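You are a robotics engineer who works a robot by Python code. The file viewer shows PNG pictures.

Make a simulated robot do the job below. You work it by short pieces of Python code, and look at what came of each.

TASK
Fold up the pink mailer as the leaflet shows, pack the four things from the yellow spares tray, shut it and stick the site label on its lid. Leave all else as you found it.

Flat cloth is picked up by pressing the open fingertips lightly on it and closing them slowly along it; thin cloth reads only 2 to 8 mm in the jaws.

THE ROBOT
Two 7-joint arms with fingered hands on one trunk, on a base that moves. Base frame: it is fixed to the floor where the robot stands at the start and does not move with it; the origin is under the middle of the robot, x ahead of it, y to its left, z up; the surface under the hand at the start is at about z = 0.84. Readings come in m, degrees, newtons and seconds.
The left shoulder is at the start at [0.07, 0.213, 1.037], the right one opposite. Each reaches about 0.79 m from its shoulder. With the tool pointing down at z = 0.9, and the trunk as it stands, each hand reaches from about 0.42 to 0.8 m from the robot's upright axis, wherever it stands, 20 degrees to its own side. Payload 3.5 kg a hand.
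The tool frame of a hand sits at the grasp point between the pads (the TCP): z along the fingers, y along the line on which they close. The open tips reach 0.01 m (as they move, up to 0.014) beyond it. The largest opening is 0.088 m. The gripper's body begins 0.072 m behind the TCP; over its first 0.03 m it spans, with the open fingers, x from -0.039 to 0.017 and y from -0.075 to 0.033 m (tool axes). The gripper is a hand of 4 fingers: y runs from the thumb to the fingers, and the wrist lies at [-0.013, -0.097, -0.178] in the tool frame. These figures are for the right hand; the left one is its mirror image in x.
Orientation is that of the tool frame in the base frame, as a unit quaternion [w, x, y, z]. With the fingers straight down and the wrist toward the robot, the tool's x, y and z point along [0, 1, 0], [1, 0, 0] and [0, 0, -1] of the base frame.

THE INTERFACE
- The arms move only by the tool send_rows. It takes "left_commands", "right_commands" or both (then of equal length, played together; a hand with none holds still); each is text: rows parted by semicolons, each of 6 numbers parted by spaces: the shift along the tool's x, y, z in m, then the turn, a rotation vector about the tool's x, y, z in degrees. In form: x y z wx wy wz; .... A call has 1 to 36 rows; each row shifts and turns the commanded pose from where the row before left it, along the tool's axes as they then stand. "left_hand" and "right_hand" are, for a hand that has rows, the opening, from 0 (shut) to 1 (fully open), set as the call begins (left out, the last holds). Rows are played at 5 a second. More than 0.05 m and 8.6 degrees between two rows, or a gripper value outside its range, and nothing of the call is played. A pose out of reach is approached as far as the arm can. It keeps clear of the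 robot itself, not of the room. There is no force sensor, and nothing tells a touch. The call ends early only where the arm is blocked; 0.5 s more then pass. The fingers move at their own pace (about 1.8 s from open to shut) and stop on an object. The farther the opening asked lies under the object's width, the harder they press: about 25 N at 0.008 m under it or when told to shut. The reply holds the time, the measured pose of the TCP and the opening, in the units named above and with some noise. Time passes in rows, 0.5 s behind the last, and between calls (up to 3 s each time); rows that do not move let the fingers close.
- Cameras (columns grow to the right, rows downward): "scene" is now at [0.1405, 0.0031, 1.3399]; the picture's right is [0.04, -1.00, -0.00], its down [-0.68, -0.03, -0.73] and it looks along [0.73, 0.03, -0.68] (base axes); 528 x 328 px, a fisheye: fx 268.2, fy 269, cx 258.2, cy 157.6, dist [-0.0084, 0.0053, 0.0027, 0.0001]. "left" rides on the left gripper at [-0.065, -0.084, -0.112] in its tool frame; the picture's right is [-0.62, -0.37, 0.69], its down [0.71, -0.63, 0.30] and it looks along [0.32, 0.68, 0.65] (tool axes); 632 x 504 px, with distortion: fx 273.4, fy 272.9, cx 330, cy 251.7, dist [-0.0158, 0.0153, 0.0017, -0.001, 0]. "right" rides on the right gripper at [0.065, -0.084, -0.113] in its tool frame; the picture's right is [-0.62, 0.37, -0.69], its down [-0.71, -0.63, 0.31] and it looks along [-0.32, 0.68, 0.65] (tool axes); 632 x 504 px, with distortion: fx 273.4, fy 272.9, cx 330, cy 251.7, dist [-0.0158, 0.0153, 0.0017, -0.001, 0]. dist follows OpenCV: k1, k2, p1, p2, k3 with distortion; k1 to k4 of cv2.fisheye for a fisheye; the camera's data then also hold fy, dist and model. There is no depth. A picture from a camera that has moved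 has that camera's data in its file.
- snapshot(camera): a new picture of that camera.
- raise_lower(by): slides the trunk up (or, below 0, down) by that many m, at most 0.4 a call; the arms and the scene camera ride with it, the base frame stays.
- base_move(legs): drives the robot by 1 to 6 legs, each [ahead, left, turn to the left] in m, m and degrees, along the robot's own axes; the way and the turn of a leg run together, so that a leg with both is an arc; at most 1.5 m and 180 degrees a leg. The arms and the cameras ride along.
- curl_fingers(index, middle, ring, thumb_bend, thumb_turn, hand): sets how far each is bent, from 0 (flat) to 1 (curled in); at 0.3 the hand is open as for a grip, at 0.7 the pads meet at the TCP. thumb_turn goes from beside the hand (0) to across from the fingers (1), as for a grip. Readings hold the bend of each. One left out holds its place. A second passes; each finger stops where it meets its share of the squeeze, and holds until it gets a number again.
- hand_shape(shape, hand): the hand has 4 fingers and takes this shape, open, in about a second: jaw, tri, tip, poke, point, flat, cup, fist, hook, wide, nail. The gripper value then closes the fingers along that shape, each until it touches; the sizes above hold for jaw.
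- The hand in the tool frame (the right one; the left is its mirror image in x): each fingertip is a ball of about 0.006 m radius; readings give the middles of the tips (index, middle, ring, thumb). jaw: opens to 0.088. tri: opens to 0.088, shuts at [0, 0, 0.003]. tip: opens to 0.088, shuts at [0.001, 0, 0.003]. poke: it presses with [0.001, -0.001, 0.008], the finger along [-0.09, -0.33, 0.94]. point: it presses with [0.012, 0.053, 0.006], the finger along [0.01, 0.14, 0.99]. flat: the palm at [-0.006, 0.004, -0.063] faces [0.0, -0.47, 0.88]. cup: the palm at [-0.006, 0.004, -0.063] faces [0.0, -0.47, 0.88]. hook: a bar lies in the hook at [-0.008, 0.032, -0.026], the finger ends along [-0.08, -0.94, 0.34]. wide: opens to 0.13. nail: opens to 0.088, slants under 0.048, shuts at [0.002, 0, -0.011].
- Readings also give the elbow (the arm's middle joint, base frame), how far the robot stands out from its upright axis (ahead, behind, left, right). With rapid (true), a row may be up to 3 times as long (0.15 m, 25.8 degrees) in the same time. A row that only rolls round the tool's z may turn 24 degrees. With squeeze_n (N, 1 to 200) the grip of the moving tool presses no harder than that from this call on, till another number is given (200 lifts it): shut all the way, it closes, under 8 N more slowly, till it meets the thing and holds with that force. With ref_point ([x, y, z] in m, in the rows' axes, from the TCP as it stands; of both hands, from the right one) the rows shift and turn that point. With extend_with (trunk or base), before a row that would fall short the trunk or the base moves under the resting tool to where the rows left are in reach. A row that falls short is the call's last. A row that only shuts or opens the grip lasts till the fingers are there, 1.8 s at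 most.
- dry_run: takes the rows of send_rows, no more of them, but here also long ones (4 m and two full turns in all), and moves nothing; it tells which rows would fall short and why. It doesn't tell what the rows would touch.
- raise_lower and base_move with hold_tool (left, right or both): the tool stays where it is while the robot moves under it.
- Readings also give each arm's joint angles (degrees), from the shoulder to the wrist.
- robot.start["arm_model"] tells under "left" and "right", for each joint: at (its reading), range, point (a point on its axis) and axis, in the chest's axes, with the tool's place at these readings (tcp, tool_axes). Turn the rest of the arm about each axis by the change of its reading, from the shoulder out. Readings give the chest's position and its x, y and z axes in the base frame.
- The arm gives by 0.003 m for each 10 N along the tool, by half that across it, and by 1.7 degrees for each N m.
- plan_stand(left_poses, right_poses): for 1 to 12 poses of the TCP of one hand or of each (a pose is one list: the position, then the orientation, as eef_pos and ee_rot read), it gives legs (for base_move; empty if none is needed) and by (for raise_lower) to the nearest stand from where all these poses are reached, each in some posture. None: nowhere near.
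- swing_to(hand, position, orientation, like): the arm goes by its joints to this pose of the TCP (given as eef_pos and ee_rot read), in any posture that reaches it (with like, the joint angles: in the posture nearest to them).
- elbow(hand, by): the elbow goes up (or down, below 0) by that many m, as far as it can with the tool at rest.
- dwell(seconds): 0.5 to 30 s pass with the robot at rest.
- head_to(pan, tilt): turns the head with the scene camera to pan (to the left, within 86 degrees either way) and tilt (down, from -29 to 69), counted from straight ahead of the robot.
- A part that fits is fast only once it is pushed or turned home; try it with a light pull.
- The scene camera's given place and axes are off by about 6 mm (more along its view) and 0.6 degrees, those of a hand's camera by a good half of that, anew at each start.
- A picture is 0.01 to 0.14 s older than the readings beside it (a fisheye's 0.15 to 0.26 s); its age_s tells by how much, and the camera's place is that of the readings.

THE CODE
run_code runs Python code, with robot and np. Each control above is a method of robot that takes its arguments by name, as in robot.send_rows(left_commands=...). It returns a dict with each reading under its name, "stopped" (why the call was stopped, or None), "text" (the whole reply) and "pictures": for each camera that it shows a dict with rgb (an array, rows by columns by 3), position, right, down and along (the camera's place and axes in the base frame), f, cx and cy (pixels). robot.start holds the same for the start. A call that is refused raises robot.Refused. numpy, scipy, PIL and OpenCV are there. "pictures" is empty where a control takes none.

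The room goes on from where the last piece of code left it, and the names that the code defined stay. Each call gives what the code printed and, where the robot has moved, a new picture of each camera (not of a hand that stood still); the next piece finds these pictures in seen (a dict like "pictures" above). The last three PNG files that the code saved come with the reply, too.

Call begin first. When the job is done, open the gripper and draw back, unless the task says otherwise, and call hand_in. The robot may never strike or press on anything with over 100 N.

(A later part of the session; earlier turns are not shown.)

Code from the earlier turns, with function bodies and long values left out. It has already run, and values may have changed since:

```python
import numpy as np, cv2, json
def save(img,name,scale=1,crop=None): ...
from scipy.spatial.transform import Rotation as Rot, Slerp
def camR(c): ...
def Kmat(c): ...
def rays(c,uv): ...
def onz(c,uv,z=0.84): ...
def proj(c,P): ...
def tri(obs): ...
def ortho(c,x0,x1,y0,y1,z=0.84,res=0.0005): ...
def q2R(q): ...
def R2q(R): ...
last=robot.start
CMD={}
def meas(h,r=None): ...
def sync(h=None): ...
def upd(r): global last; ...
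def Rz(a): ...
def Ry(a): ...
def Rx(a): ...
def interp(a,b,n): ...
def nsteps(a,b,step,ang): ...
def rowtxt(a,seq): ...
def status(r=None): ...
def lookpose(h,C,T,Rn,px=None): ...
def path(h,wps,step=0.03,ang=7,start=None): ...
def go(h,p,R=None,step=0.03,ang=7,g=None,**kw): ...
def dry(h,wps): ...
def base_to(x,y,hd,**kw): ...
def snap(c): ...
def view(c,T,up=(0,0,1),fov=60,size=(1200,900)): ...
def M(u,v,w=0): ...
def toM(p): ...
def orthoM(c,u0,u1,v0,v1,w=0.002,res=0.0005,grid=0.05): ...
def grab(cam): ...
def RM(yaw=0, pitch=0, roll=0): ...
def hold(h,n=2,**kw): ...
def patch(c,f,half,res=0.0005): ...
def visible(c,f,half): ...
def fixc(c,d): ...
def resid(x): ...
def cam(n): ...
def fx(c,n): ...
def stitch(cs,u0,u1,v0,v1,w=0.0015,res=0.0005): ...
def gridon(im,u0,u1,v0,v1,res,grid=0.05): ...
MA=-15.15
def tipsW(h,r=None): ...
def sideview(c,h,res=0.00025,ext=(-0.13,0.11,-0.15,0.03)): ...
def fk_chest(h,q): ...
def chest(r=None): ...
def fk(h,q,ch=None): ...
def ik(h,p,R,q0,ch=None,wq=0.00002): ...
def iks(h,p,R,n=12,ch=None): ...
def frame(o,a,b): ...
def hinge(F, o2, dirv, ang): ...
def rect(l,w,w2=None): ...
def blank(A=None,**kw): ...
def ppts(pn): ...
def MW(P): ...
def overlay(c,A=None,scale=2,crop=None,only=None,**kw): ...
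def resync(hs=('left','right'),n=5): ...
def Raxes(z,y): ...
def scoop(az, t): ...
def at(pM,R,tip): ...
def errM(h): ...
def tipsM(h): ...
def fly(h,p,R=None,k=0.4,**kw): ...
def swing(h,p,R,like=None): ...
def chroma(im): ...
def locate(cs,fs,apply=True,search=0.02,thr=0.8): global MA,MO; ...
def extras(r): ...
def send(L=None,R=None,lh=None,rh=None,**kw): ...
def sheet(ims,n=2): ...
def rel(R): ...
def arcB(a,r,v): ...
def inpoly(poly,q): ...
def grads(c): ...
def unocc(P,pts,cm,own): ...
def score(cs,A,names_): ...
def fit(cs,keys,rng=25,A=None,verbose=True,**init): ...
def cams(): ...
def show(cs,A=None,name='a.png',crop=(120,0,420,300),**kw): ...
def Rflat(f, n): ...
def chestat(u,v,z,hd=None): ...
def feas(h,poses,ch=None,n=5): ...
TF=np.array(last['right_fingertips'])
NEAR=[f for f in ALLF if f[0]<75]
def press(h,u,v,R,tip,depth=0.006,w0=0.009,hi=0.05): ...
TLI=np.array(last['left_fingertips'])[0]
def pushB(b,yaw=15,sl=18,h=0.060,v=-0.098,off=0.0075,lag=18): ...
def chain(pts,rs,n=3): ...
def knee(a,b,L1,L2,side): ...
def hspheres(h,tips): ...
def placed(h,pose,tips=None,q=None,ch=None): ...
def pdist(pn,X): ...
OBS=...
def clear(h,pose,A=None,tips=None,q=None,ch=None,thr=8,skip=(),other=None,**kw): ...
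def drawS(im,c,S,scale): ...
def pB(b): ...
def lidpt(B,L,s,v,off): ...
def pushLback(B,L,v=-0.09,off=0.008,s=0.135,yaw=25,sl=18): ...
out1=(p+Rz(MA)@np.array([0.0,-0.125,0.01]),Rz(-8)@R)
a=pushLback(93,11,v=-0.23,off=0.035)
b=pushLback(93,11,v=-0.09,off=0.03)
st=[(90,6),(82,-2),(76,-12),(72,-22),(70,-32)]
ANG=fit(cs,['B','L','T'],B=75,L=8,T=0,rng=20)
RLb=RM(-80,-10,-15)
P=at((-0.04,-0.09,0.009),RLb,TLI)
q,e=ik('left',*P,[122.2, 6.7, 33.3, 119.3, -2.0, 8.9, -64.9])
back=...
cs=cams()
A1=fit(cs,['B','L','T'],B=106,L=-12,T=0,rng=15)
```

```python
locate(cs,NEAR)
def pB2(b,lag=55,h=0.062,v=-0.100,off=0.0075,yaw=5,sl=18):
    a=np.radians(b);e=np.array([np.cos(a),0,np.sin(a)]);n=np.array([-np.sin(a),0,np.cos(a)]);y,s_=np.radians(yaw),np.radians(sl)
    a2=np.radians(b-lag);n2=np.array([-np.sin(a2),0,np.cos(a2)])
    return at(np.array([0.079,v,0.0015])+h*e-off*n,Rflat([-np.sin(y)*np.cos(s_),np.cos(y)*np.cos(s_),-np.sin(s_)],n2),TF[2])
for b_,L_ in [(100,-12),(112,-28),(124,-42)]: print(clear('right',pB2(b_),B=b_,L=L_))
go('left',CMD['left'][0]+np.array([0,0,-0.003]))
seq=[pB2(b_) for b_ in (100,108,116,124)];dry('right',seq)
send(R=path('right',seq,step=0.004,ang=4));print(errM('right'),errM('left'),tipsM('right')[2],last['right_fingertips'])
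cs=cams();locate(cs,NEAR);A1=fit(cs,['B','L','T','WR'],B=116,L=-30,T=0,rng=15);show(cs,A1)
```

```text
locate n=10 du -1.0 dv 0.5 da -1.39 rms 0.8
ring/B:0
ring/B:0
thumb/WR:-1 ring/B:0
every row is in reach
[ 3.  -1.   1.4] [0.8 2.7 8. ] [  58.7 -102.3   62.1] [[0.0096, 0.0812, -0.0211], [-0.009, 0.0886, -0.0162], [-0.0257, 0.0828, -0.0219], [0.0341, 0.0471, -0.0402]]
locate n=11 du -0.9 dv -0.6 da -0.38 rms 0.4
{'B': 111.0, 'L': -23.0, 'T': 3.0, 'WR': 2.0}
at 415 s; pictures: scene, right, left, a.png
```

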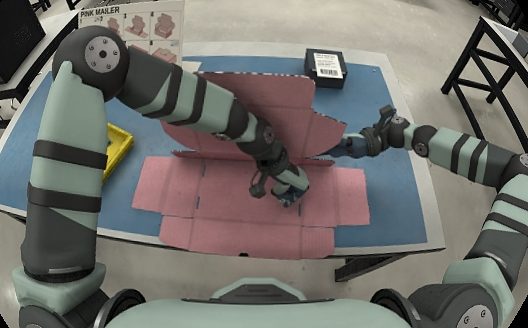

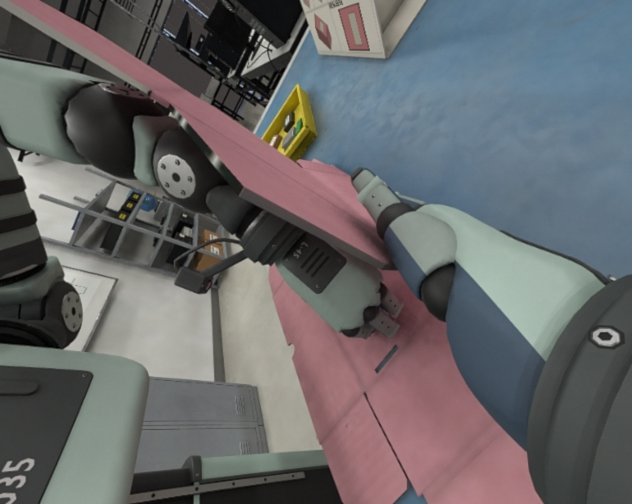

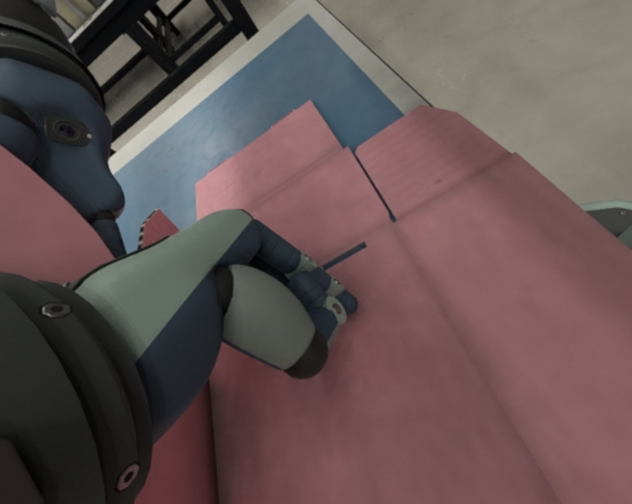

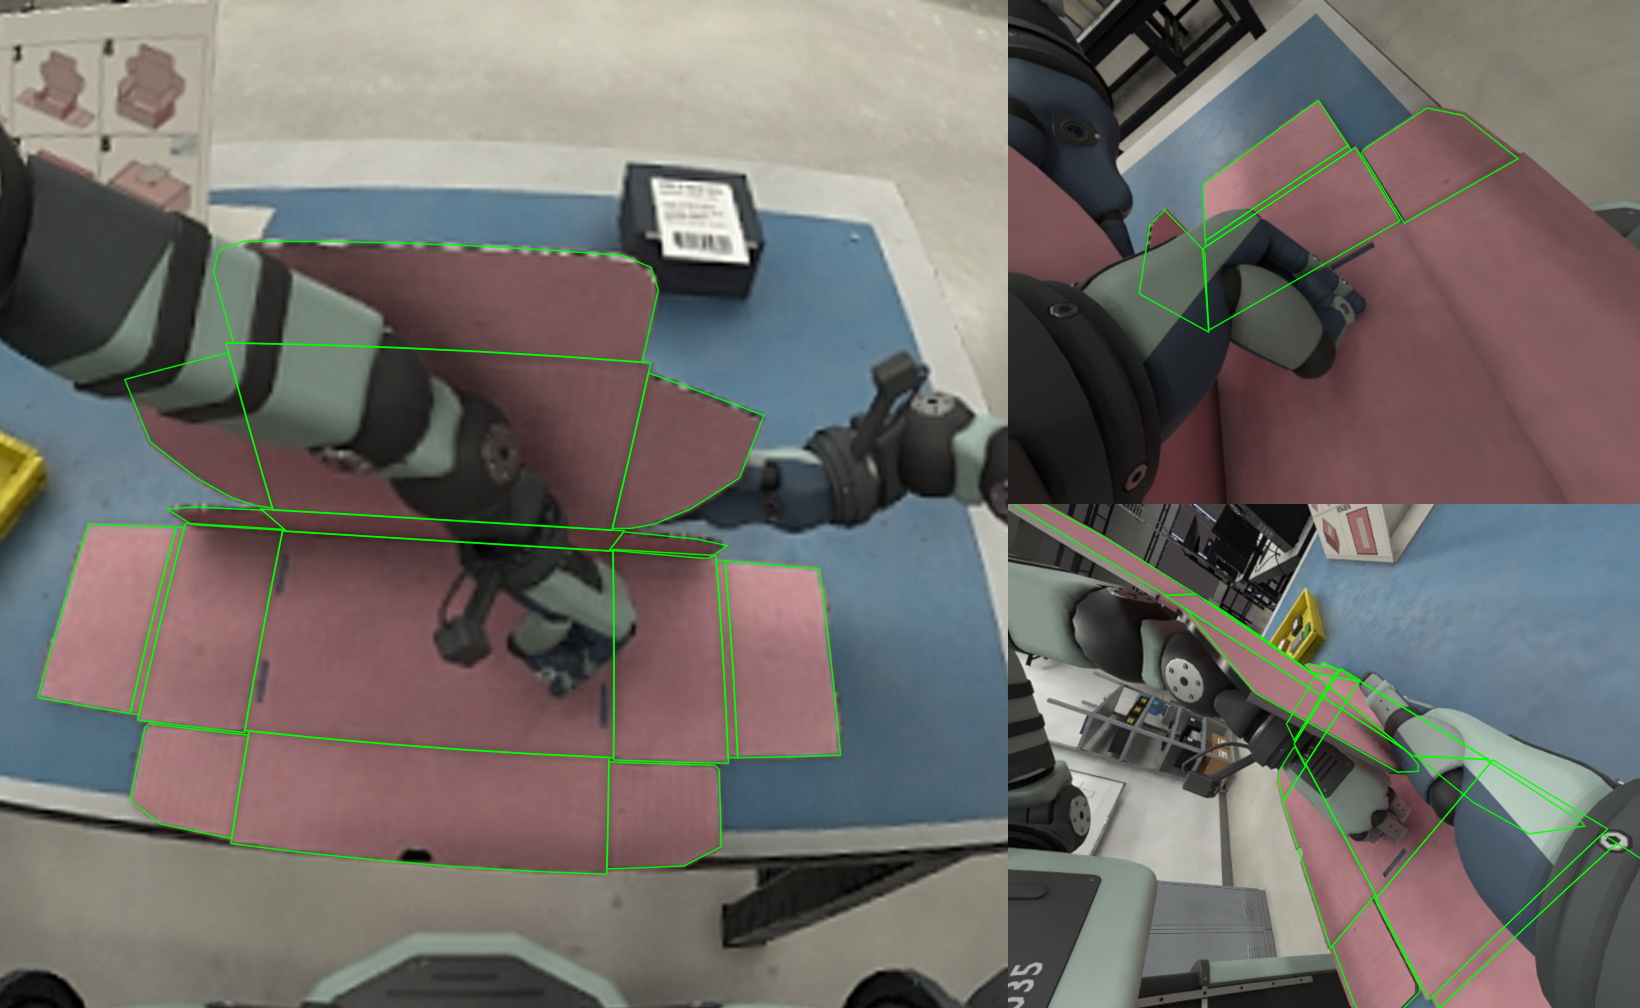

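```python
go('right',*pB2(131,lag=62),step=0.003,ang=4);print(errM('right'),errM('left'),tipsM('right')[2],last['right_fingertips'][2])
cs=cams();locate(cs,NEAR);A1=fit(cs,['B','L','T','WR'],A=A1,B=117,L=-30,T=0,rng=10);show(cs,A1)
```

```text
[ 4.3 -0.2  0.5] [0.7 2.7 8.1] [  51.6 -100.7   56.6] [-0.0273, 0.0825, -0.0197]
locate n=11 du 0.0 dv 0.0 da 0.01 rms 0.6
{'B': 118.5, 'L': -35.0, 'T': 3.5, 'WR': 2.0}
at 416 s; pictures: scene, right, a.png
```

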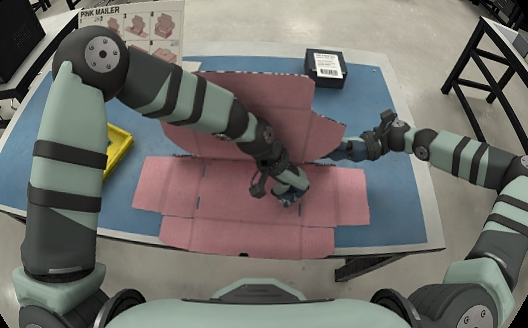

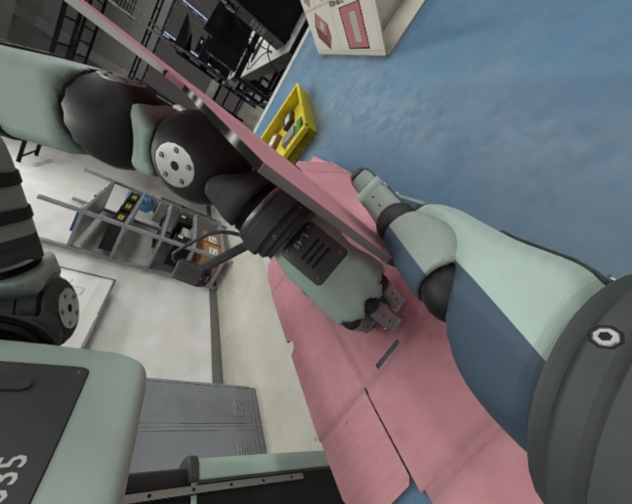

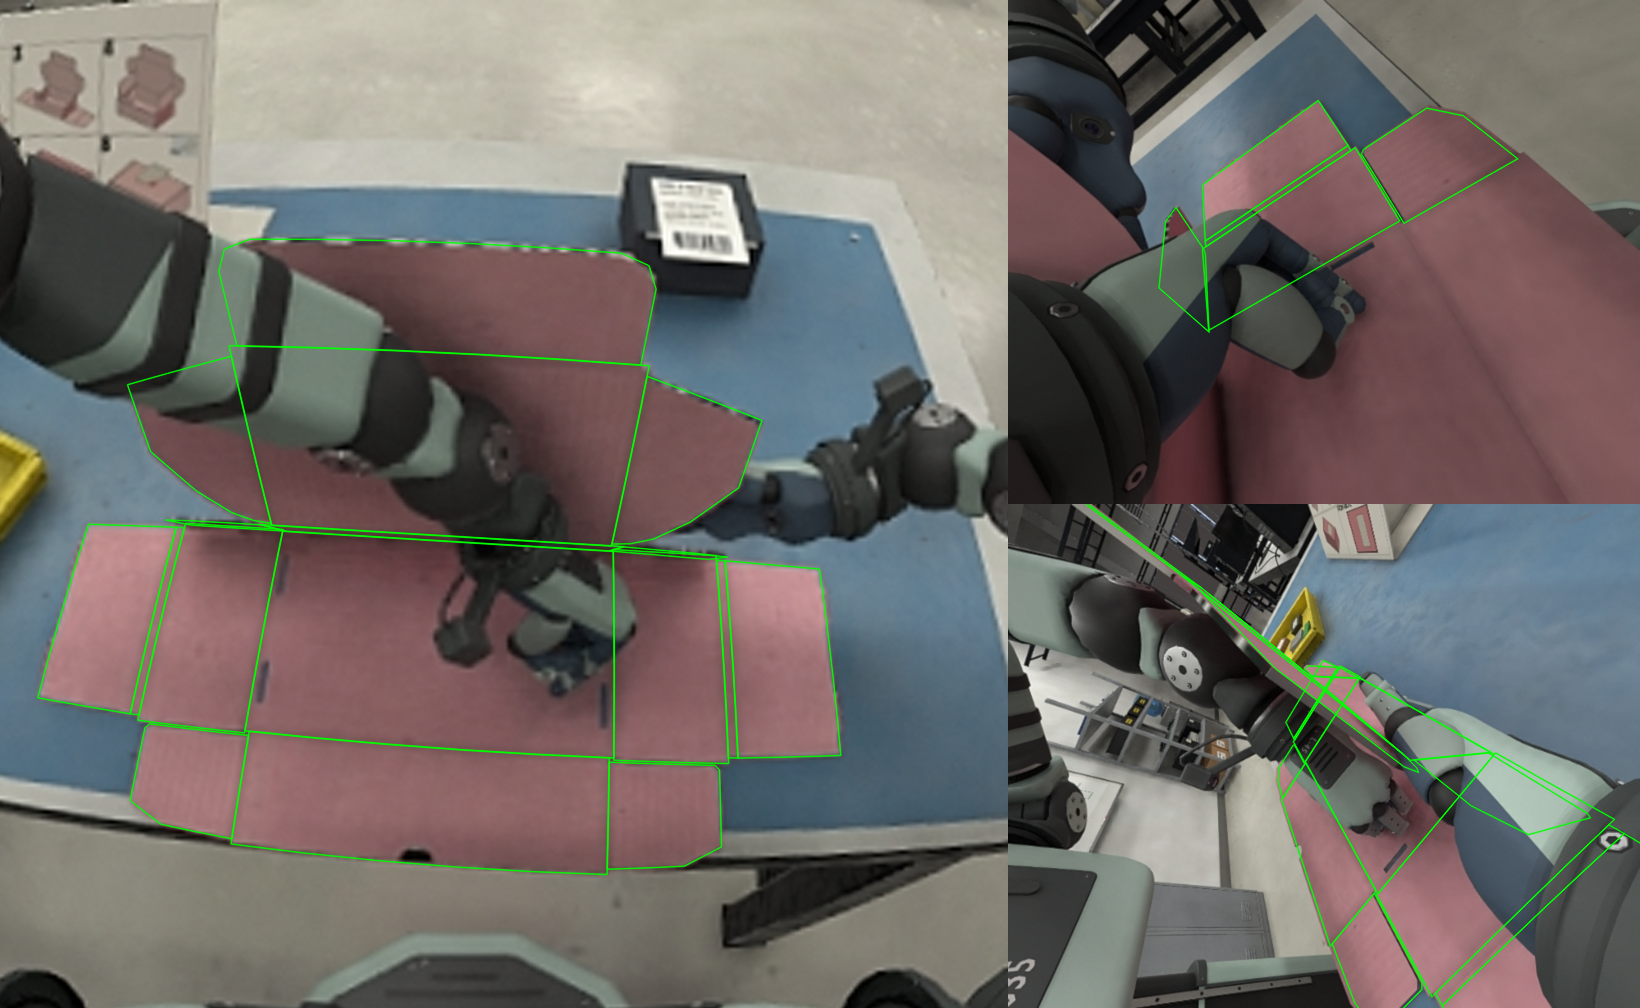

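```python
go('right',*pB2(140,lag=70,h=0.064),step=0.003,ang=4);print(errM('right'),errM('left'),tipsM('right')[2],last['right_fingertips'][2])
cs=cams();A1=fit(cs,['B','L','T','WR'],A=A1,B=126,L=-45,rng=8)
send(R=path('right',[pB2(b_,lag=55) for b_ in (120,110,100,90,78,68)],step=0.004,ang=4));upd(robot.dwell(seconds=1))
cs=cams();locate(cs,NEAR);ANG=fit(cs,['B','L','T','WR','BR','BL'],B=85,L=-15,T=0,rng=15);show(cs)
```

```text
[ 5.6 -1.8  0.1] [0.7 2.7 8.1] [  43.6 -102.    51.5] [-0.0273, 0.0825, -0.0197]
{'B': 125.5, 'L': -45.5, 'T': 8.0, 'WR': 5.0}
locate n=11 du 0.1 dv 0.0 da -0.04 rms 1.6
{'B': 88.0, 'L': -25.0, 'T': -1.0, 'WR': 0.5, 'BR': 2.5, 'BL': -0.5}
at 428 s; pictures: scene, right, a.png
```

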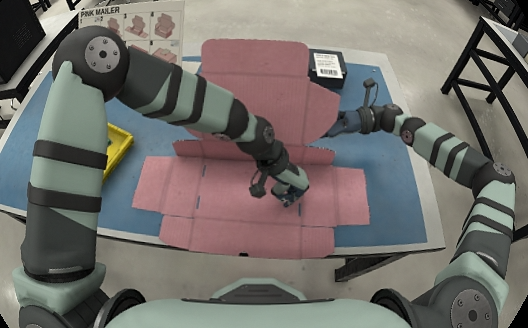

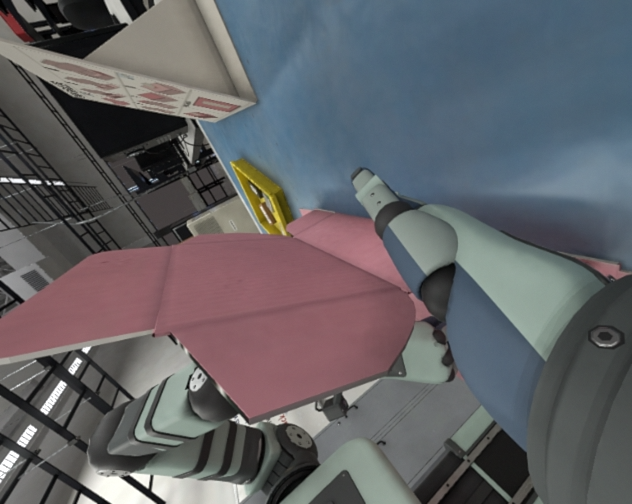

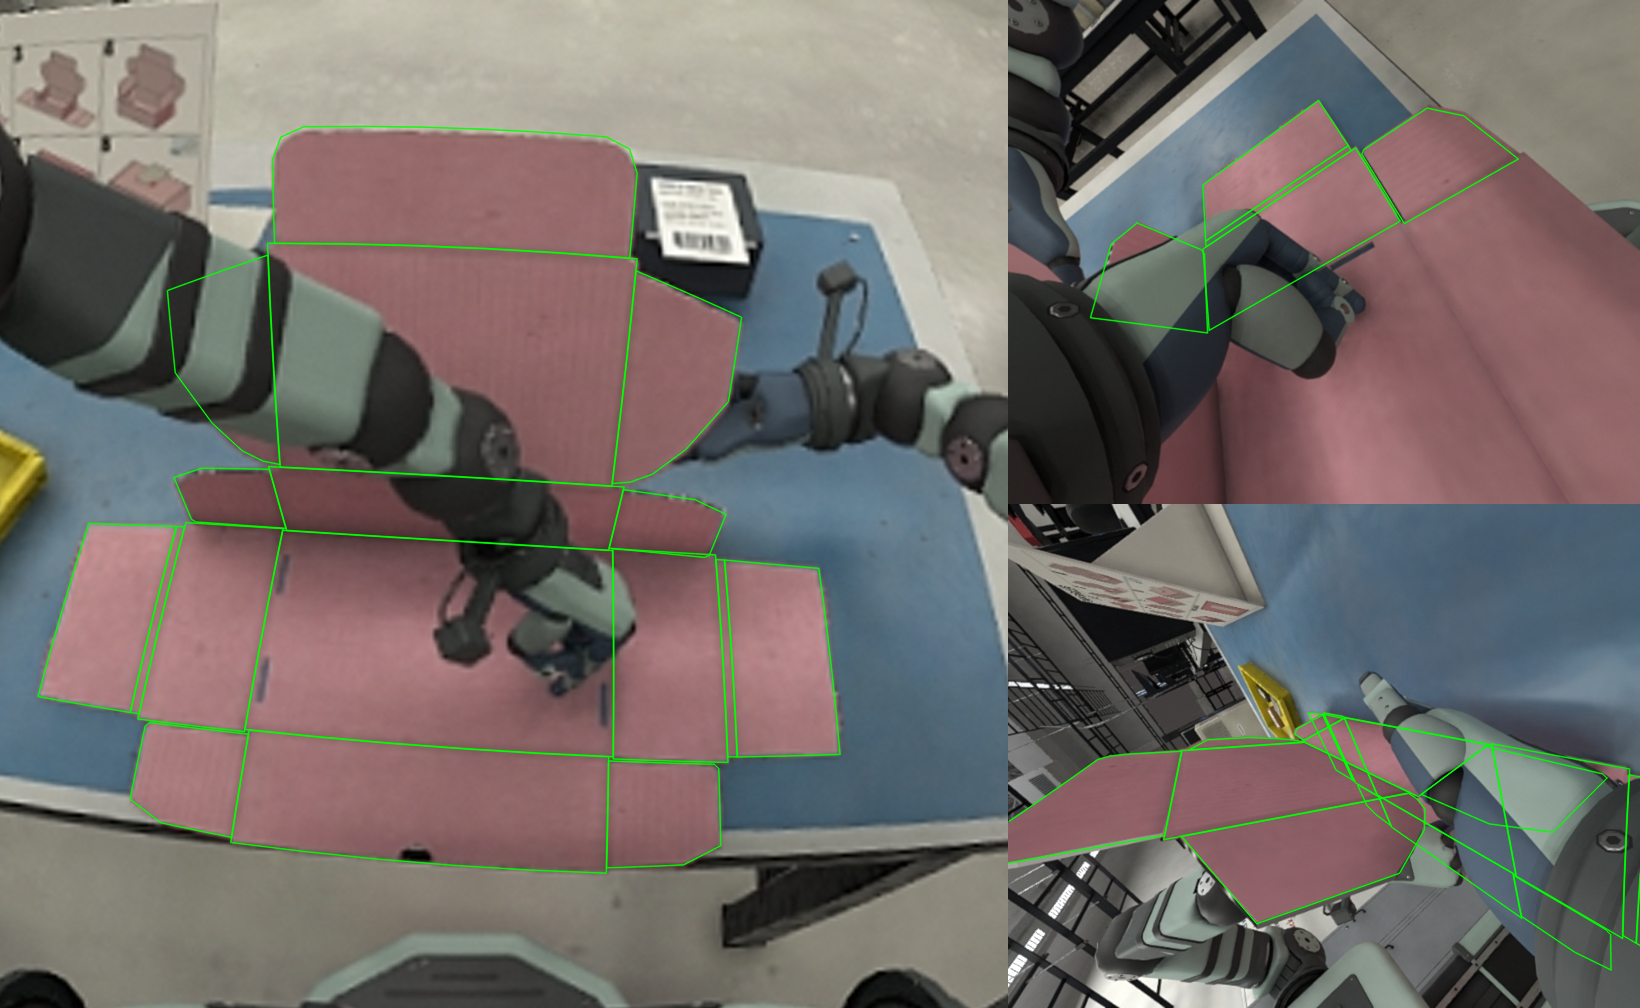

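```python
p,R=CMD['right']
w1=(p+Rz(MA)@np.array([0.0,-0.125,0.015]),Rz(-8)@R);w2=(p+Rz(MA)@np.array([-0.08,-0.16,0.13]),Rz(-20)@R)
for P_ in path('right',[w1,w2],step=0.03,ang=15): print(clear('right',P_),end=' | ')
dry('right',[w1,w2]);send(R=path('right',[w1,w2],step=0.02))
go('left',CMD['left'][0]+Rz(MA)@np.array([-0.005,0,0.04]));go('left',*at((-0.01,0.0,0.16),RM(-65),TLI))
b=M(-0.62,-0.0);base_to(b[0],b[1],-18.0)
upd(robot.head_to(pan=0,tilt=50));status()
TE=np.array([[0.6053,0.0435,0.84]])+np.array([[-0.150,0.27,0],[-0.181,-0.26,0]])@Rz(-14.7).T
print(toM(TE),MA)
cs=cams();locate(cs,NEAR);show(cs)
```

```text
|  |  |  |  |  |  |  |  |  | every row is in reach
left pos [0.3712 0.1503 1.    ] err [ 0.001  -0.0001 -0.0011] angerr 0.1 open 0.0 poke q [151.0, 21.5, 34.9, 128.6, 4.1, -11.0, -53.6]
right pos [ 0.3101 -0.1358  1.1086] err [ 0.0005 -0.0001 -0.0002] angerr 0.1 open 0.0 flat q [93.1, 97.2, 82.7, 111.9, 9.0, -59.0, 65.1]
t 438.3 base [0.0032, 0.2504, -17.7] chest [0.0017, 0.2471, 1.131] stopped None
[[-0.1547  0.2625  0.    ]
 [-0.1452 -0.2683  0.    ]] -19.06941316568665
locate n=14 du 1.6 dv 1.0 da -0.13 rms 3.0
at 438 s; pictures: scene, right, left, a.png
```

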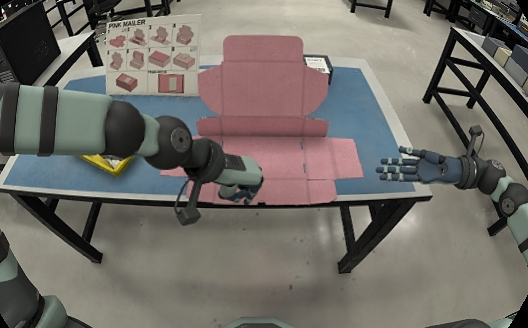

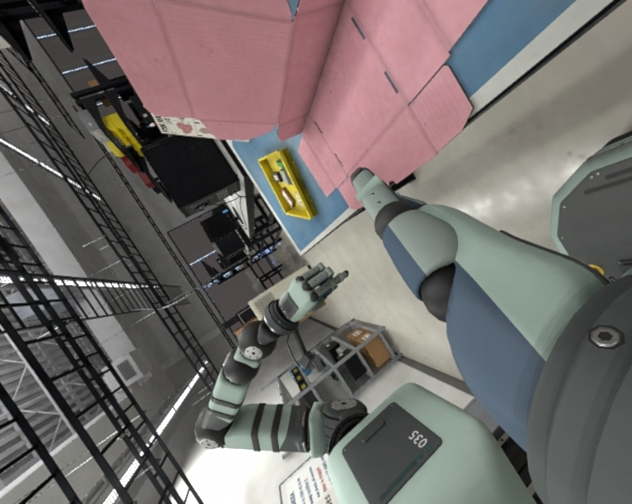

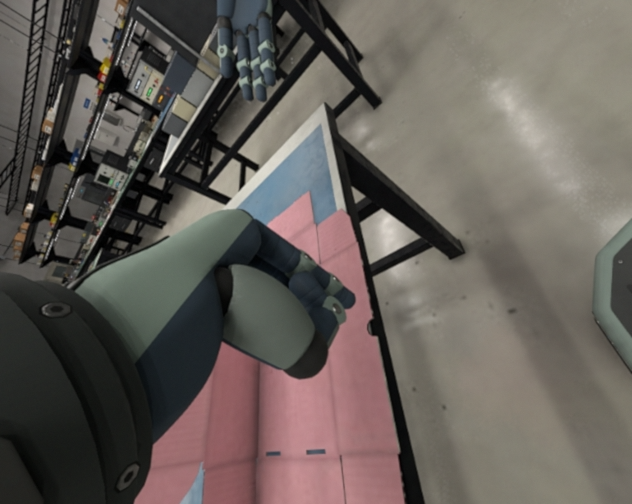

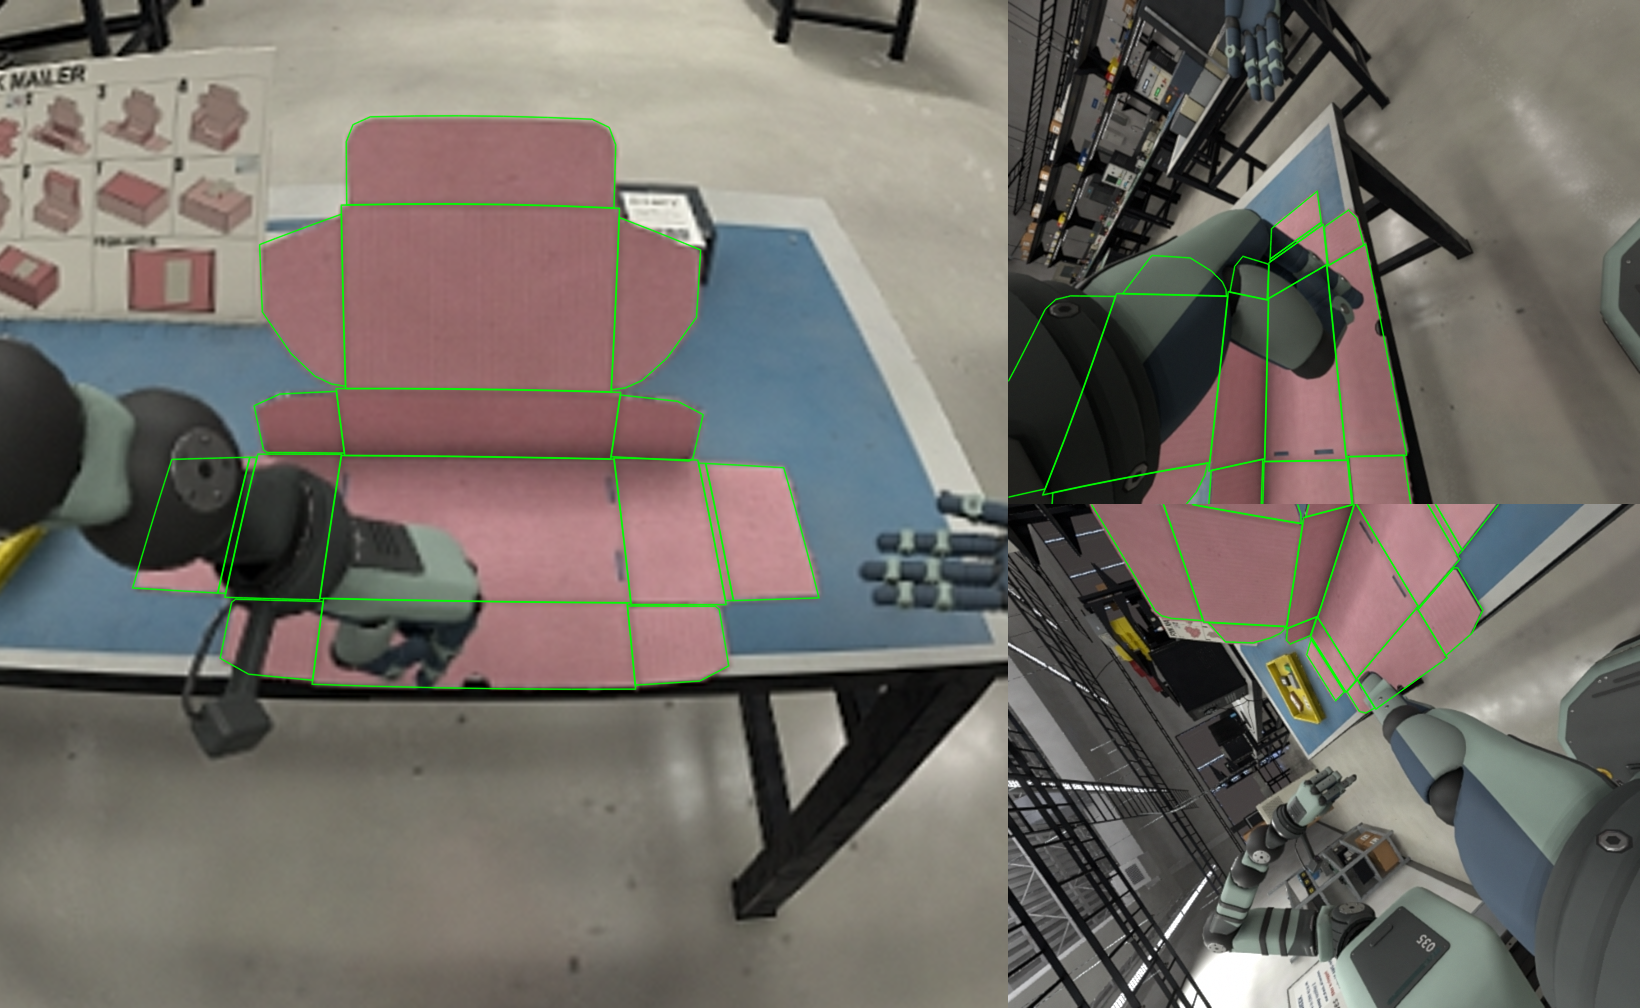

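```python
fly('left',*at((0.01,0.0,0.14),RM(-65),TLI))
press('left',0.012,0.0,RM(-65),TLI,depth=0.003)
go('left',*at((-0.010,-0.022,0.006),RM(-65),TLI),step=0.003);print(errM('left'),tipsM('left')[0])
go('left',CMD['left'][0]+np.array([0,0,0.03]))
MO=M(-0.02,-0.02,0)
cs=cams();locate(cs,NEAR,search=0.025);locate(cs,NEAR);show(cs);print(toM(TE))
def pF(f,h=0.066,v=-0.035,off=0.0075,yaw=22,sl=None):
    a=np.radians(f);e=np.array([-np.cos(a),0,np.sin(a)]);n=np.array([np.sin(a),0,np.cos(a)])
    if sl is None: sl=np.interp(f,[0,30,60,130],[5,15,25,35])
    y,s_=np.radians(yaw),np.radians(sl)
    return at(np.array([-0.079,v,0.0015])+h*e-off*n,Rflat([np.cos(y)*np.cos(s_),np.sin(y)*np.cos(s_),-np.sin(s_)],[0,0,-1]),TF[1])
print(feas('right',[pF(f) for f in (0,30,60,90,130)]))
```

```text
press left [1.4 0.9 3.5] [13.   3.3  9.1]
[1.4 0.7 5.5] [ -7.6 -22.7  10. ]
locate n=13 du 20.4 dv 20.0 da 0.06 rms 1.9
locate n=14 du -0.5 dv -0.1 da 0.07 rms 2.6
[[-0.1563  0.2616  0.    ]
 [-0.1468 -0.2692  0.    ]]
(array([ 16.,  12.,  -6., -16., -29.]), array([[  39.,   40.,   70.,  120.,  -68.,   39., -153.],
       [  47.,   43.,   74.,  132.,  -59.,   60., -152.],
       [   4.,   16.,  146.,  136.,  -12.,   80., -171.],
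       [  13.,   12.,  146.,  130.,  -11.,   90., -171.],
       [  22.,    9.,  146.,  119.,  -11.,   94., -171.]]))
at 448 s; pictures: scene, left, a.png
```

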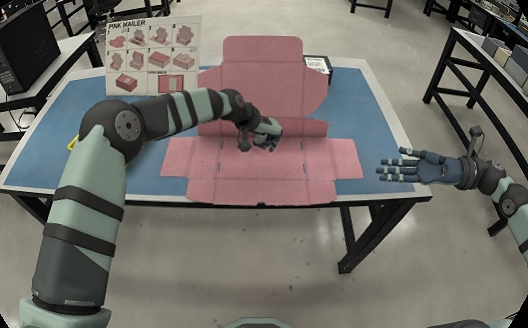

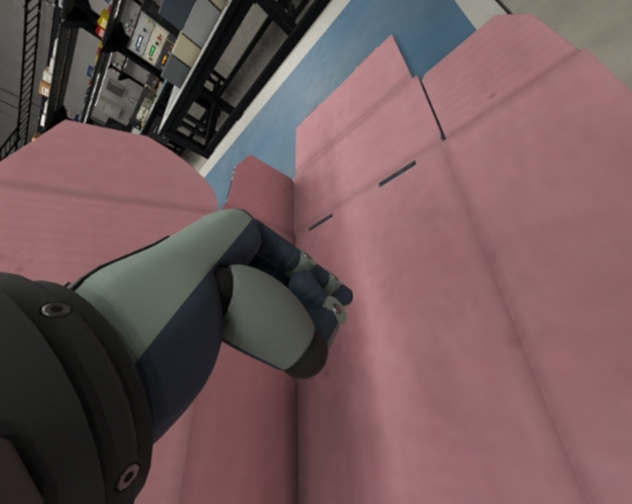

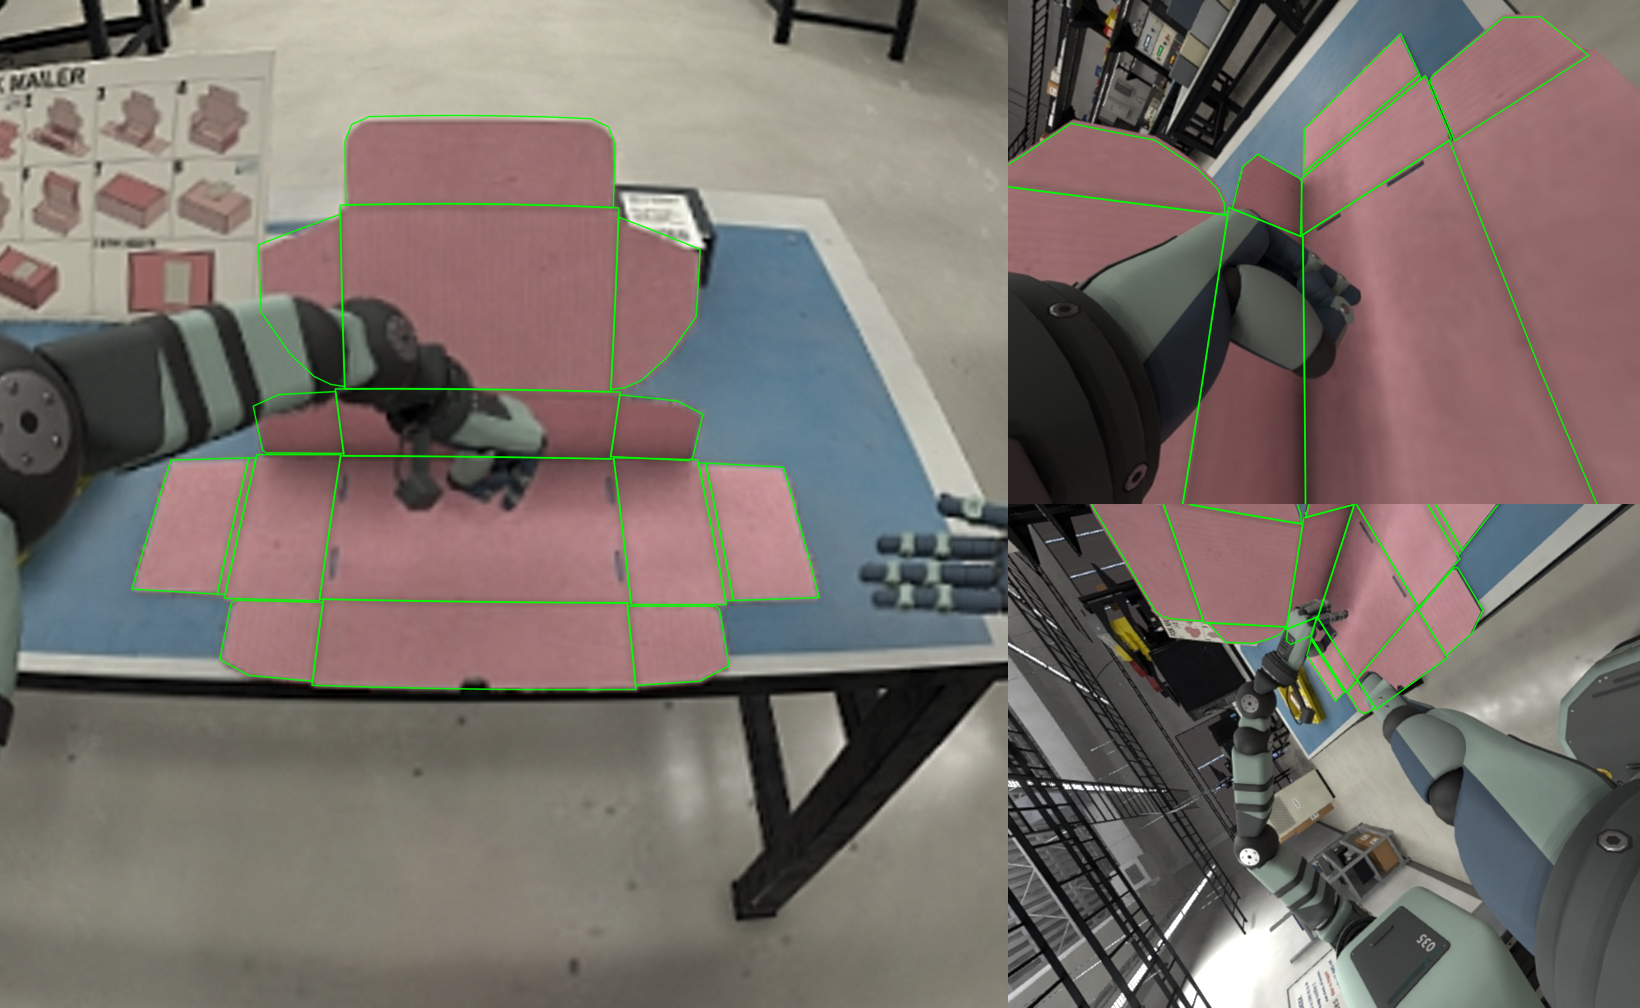

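```python
RLp=RM(-50,30)
print(clear('left',at((0.012,0,0.009),RLp,TLI)))
press('left',0.012,0.0,RLp,TLI,depth=0.002,hi=0.04)
go('left',*at((-0.010,-0.022,0.007),RLp,TLI),step=0.003);print(errM('left'),tipsM('left')[0])
go('left',CMD['left'][0]+np.array([0,0,0.03]))
MO=M(-0.01,-0.01,0)
cs=cams();locate(cs,NEAR,search=0.025);locate(cs,NEAR);show(cs);print(toM(TE))
def pF(f,h=0.066,v=-0.035,off=0.0075,yaw=22,sl=None,roll=0,tip=1):
    a=np.radians(f);e=np.array([-np.cos(a),0,np.sin(a)]);n=np.array([np.sin(a),0,np.cos(a)])
    if sl is None: sl=np.interp(f,[0,30,60,130],[5,15,25,35])
    y,s_=np.radians(yaw),np.radians(sl);fd=np.array([np.cos(y)*np.cos(s_),np.sin(y)*np.cos(s_),-np.sin(s_)])
    return at(np.array([-0.079,v,0.0015])+h*e-off*n,Rflat(fd,Rot.from_rotvec(fd*np.radians(roll)).apply([0,0,-1.])),TF[tip])
for yaw in (30,50):
    for roll in (0,90,180):
        r=feas('right',[pF(f,yaw=yaw,roll=roll) for f in (0,30,60,90,130)],n=4)
        print(yaw,roll,None if r is None else (r[0],r[1][0],r[1][-1]))
```

```text
index/base:0 index/table:3
press left [-0.4  0.1  2.2] [11.3  1.4  8.6]
[0.4 1.8 2. ] [ -8.9 -20.2   8.9]
locate n=13 du 9.6 dv 9.9 da -0.09 rms 5.1
locate n=11 du -0.7 dv 0.3 da 0.19 rms 2.2
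[[-0.1548  0.2617  0.    ]
 [-0.1462 -0.2691  0.    ]]
30 0 (array([24., 12., 10., 16., 29.]), array([  47.,   47.,   65.,  120.,  -55.,   33., -140.]), array([ 96.,  40.,  75., 115.,  47.,  28., -53.]))
30 90 (array([26., 14., 10., 15., 27.]), array([ 52.,  45.,  56., 117., -58.,  12., -48.]), array([ 99.,  44.,  64., 117.,  15.,  23.,  21.]))
30 180 (array([10., 15., 10., 14., 25.]), array([ 39.,  42.,  68., 114., -74.,   7.,  31.]), array([ 80.,  47.,  83., 119.,   7.,  44.,  92.]))
50 0 (array([31., 19., 18., 25., 37.]), array([  62.,   56.,   59.,  113.,  -31.,    9., -122.]), array([101.,  45.,  67., 107.,  33.,   5., -80.]))
50 90 (array([34., 22., 19., 25., 37.]), array([ 61.,  54.,  57., 110., -37., -12., -34.]), array([ 98.,  48.,  64., 107.,  14.,  -7.,   4.]))
50 180 (array([32., 21., 17., 23., 34.]), array([ 47.,  53.,  70., 109., -52., -11.,  51.]), array([ 85.,  52.,  78., 110.,   6.,  11.,  85.]))
at 454 s; pictures: scene, left, a.png
```

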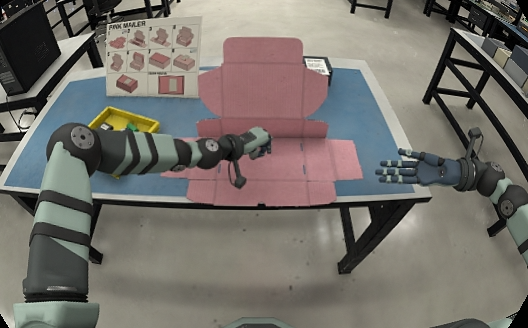

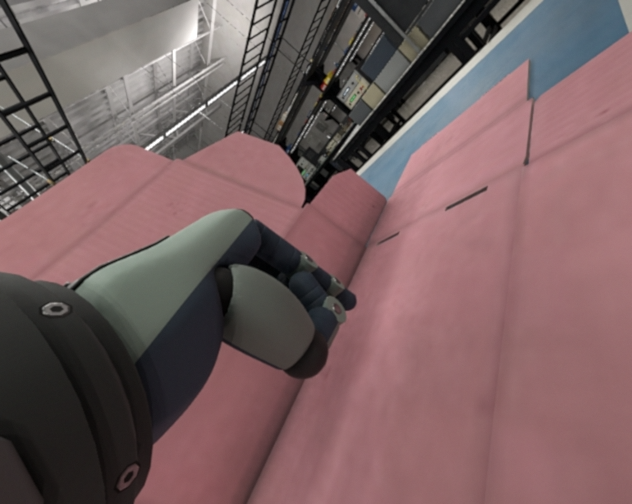

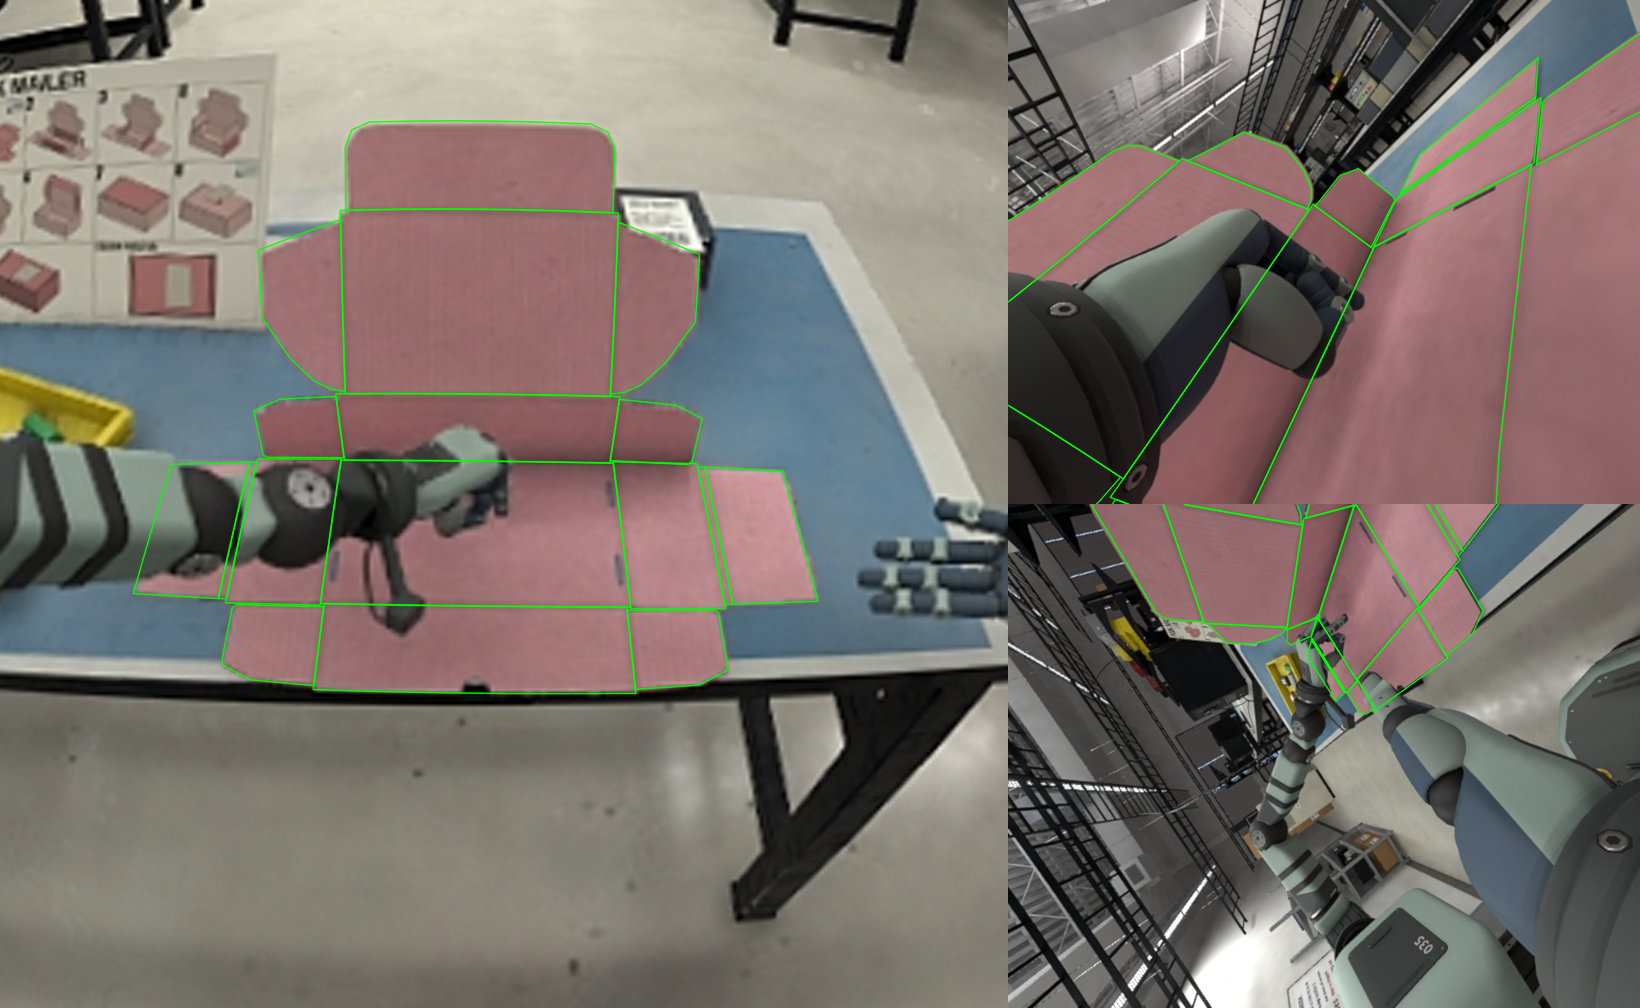

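```python
TN=np.array([np.cos(np.radians(-18.05)),np.sin(np.radians(-18.05)),0]);TD=float(TE.mean(0)@TN)
def tabledist(X): # X in mailer frame
    Wp=MW(X);a=TD-Wp@TN;z=X[:,2]
    return np.where(a>0,np.hypot(a,np.maximum(z,0)),np.where(z>0,z,np.maximum(a,z)))
def clear(h,pose,A=None,tips=None,q=None,ch=None,thr=8,skip=(),other=None,**kw):
    S=placed(h,pose,tips,q,ch);P=blank(A,**kw);out=[]
    for k,v in S.items():
        for nm,pn in P.items():
            if nm in skip: continue
            d=(pdist(pn,v[:,:3])-v[:,3]*1000).min()
            if d<thr: out.append((round(d),k,nm))
        d=((tabledist(v[:,:3])-v[:,3])*1000).min()
        if d<thr: out.append((round(d),k,'table'))
        for nm,(c0,an,sz) in OBS.items():
            x=(MW(v[:,:3])-c0)@Rz(an);d=((np.linalg.norm(np.maximum(np.abs(x)-sz,0),axis=1)-v[:,3])*1000).min()
            if d<thr+10: out.append((round(d),k,nm))
        if other is not None:
            for k2,v2 in other.items():
                d=((np.linalg.norm(v[:,None,:3]-v2[None,:,:3],axis=2)-v[:,None,3]-v2[None,:,3])*1000).min()
                if d<thr+10: out.append((round(d),k,'other '+k2))
    return ' '.join('%s/%s:%d'%(b,c,a) for a,b,c in sorted(out))
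upd(robot.curl_fingers(ring=0.9,hand='right'));upd(robot.dwell(seconds=2.5));TF2=np.array(last['right_fingertips']);print(TF2)
VF=-0.07
def pFt(u,w,sl,yaw=42):
    y,s_=np.radians(yaw),np.radians(sl);fd=np.array([np.cos(y)*np.cos(s_),np.sin(y)*np.cos(s_),-np.sin(s_)])
    return at((u,VF,w),Rflat(fd,[0,0,-1.]),TF2[1])
def pF(f,h=0.067,off=0.0075):
    a=np.radians(f);return pFt(-0.079-h*np.cos(a)-off*np.sin(a),0.0015+h*np.sin(a)-off*np.cos(a),np.interp(f,[0,30,60,130],[3,15,25,35]))
HL=at((0.005,VF,0.009),RM(-70,5),TLI);OL=placed('left',HL)
for f in (15,30,60,90,110,130): print(f,clear('right',pF(f),F=f,other=OL),'||',clear('left',HL,F=f,skip=('base',)))
r=feas('right',[pFt(-0.19,0.06,10),pFt(-0.18,-0.015,3)]+[pF(f) for f in (0,30,60,90,130)]);print(r)
```

```text
[[ 0.0096  0.0812 -0.0211]
 [-0.009   0.0886 -0.0162]
 [-0.0201 -0.0156 -0.0305]
 [ 0.0333  0.0481 -0.0404]]
15 middle/F:-2 middle/table:5 index/F:6 || index/table:1
30 middle/F:0 || index/table:1
60 middle/F:0 || index/table:1
90 middle/F:0 || index/table:1
110 middle/F:0 || index/table:1
130 middle/F:0 || index/table:1 thumb/F:8
(array([ 5., 27., 29., 15., 13., 19., 32.]), array([[  84.,   67.,   37.,  139.,  -36.,   26., -127.],
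       [  63.,   54.,   40.,  117.,  -55.,   14., -130.],
       [  68.,   53.,   42.,  115.,  -50.,   14., -123.],
       [  89.,   61.,   41.,  129.,  -23.,   26., -111.],
       [ 108.,   58.,   42.,  131.,    7.,   27.,  -84.],
       [ 114.,   52.,   45.,  125.,   17.,   19.,  -73.],
       [ 114.,   44.,   47.,  112.,   22.,    9.,  -68.]]))
at 459 s; pictures: scene, right
```

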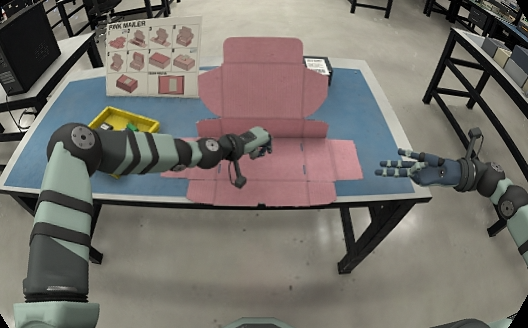

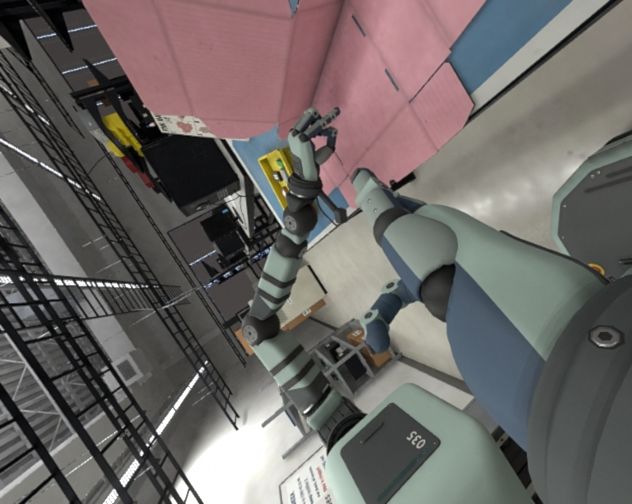

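```python
dry('left',[at((0.005,VF,0.04),RM(-60,8),TLI),at((0.005,VF,0.002),RM(-60,8),TLI)])
P0=pFt(-0.13,0.09,15,yaw=50);P0=(P0[0]+Rz(MA)@np.array([0,-0.08,0]),P0[1])
q,e=ik('right',*P0,[85,60,42,125,-25,20,-115]);print(q.round(),e)
swing('right',*P0,q);status()
seq=[pFt(-0.178,0.03,8),pFt(-0.178,-0.012,3)];dry('right',seq)
fly('right',*seq[0]);fly('right',*seq[1])
press('left',0.005,VF,RM(-60,8),TLI,depth=0.007,hi=0.04)
cs=cams();show(cs);print(tipsM('right'))
im=overlay(cs[2],scale=2);cv2.polylines(im,[np.int32(proj(cs[2],np.linspace(TE[0],TE[1],40))*2)[8:]],False,(255,0,0),1);save(drawS(im,cs[2],{'m':placed('right',meas('right'))['middle'][-1:]},2),'b.png')
```

```text
every row is in reach
[ 103.   83.   51.  125.    8.   -3. -107.] 1.0989868541315101e-05
left pos [0.5762 0.0297 0.879 ] err [0.0002 0.0004 0.0008] angerr 0.4 open 0.0 poke q [99.6, 16.1, 37.6, 81.8, -21.4, 9.3, -68.7]
right pos [ 0.3512 -0.085   0.8801] err [0.0013 0.0003 0.0008] angerr 0.2 open 0.0305 fingers q [85.4, 83.7, 67.4, 124.1, 8.2, -2.4, -109.1]
t 462.8 base [0.0032, 0.2504, -17.7] chest [0.0037, 0.2467, 1.1454] stopped None
every row is in reach
press left [2.  0.  7.9] [  6.7 -67.9   9.8]
[[-198.2  -60.3  -12.4]
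 [-179.2  -68.2  -12. ]
 [-242.8 -140.1  -55.1]
 [-242.4  -68.1  -16.3]]
at 469 s; pictures: scene, right, left, a.png, b.png
```

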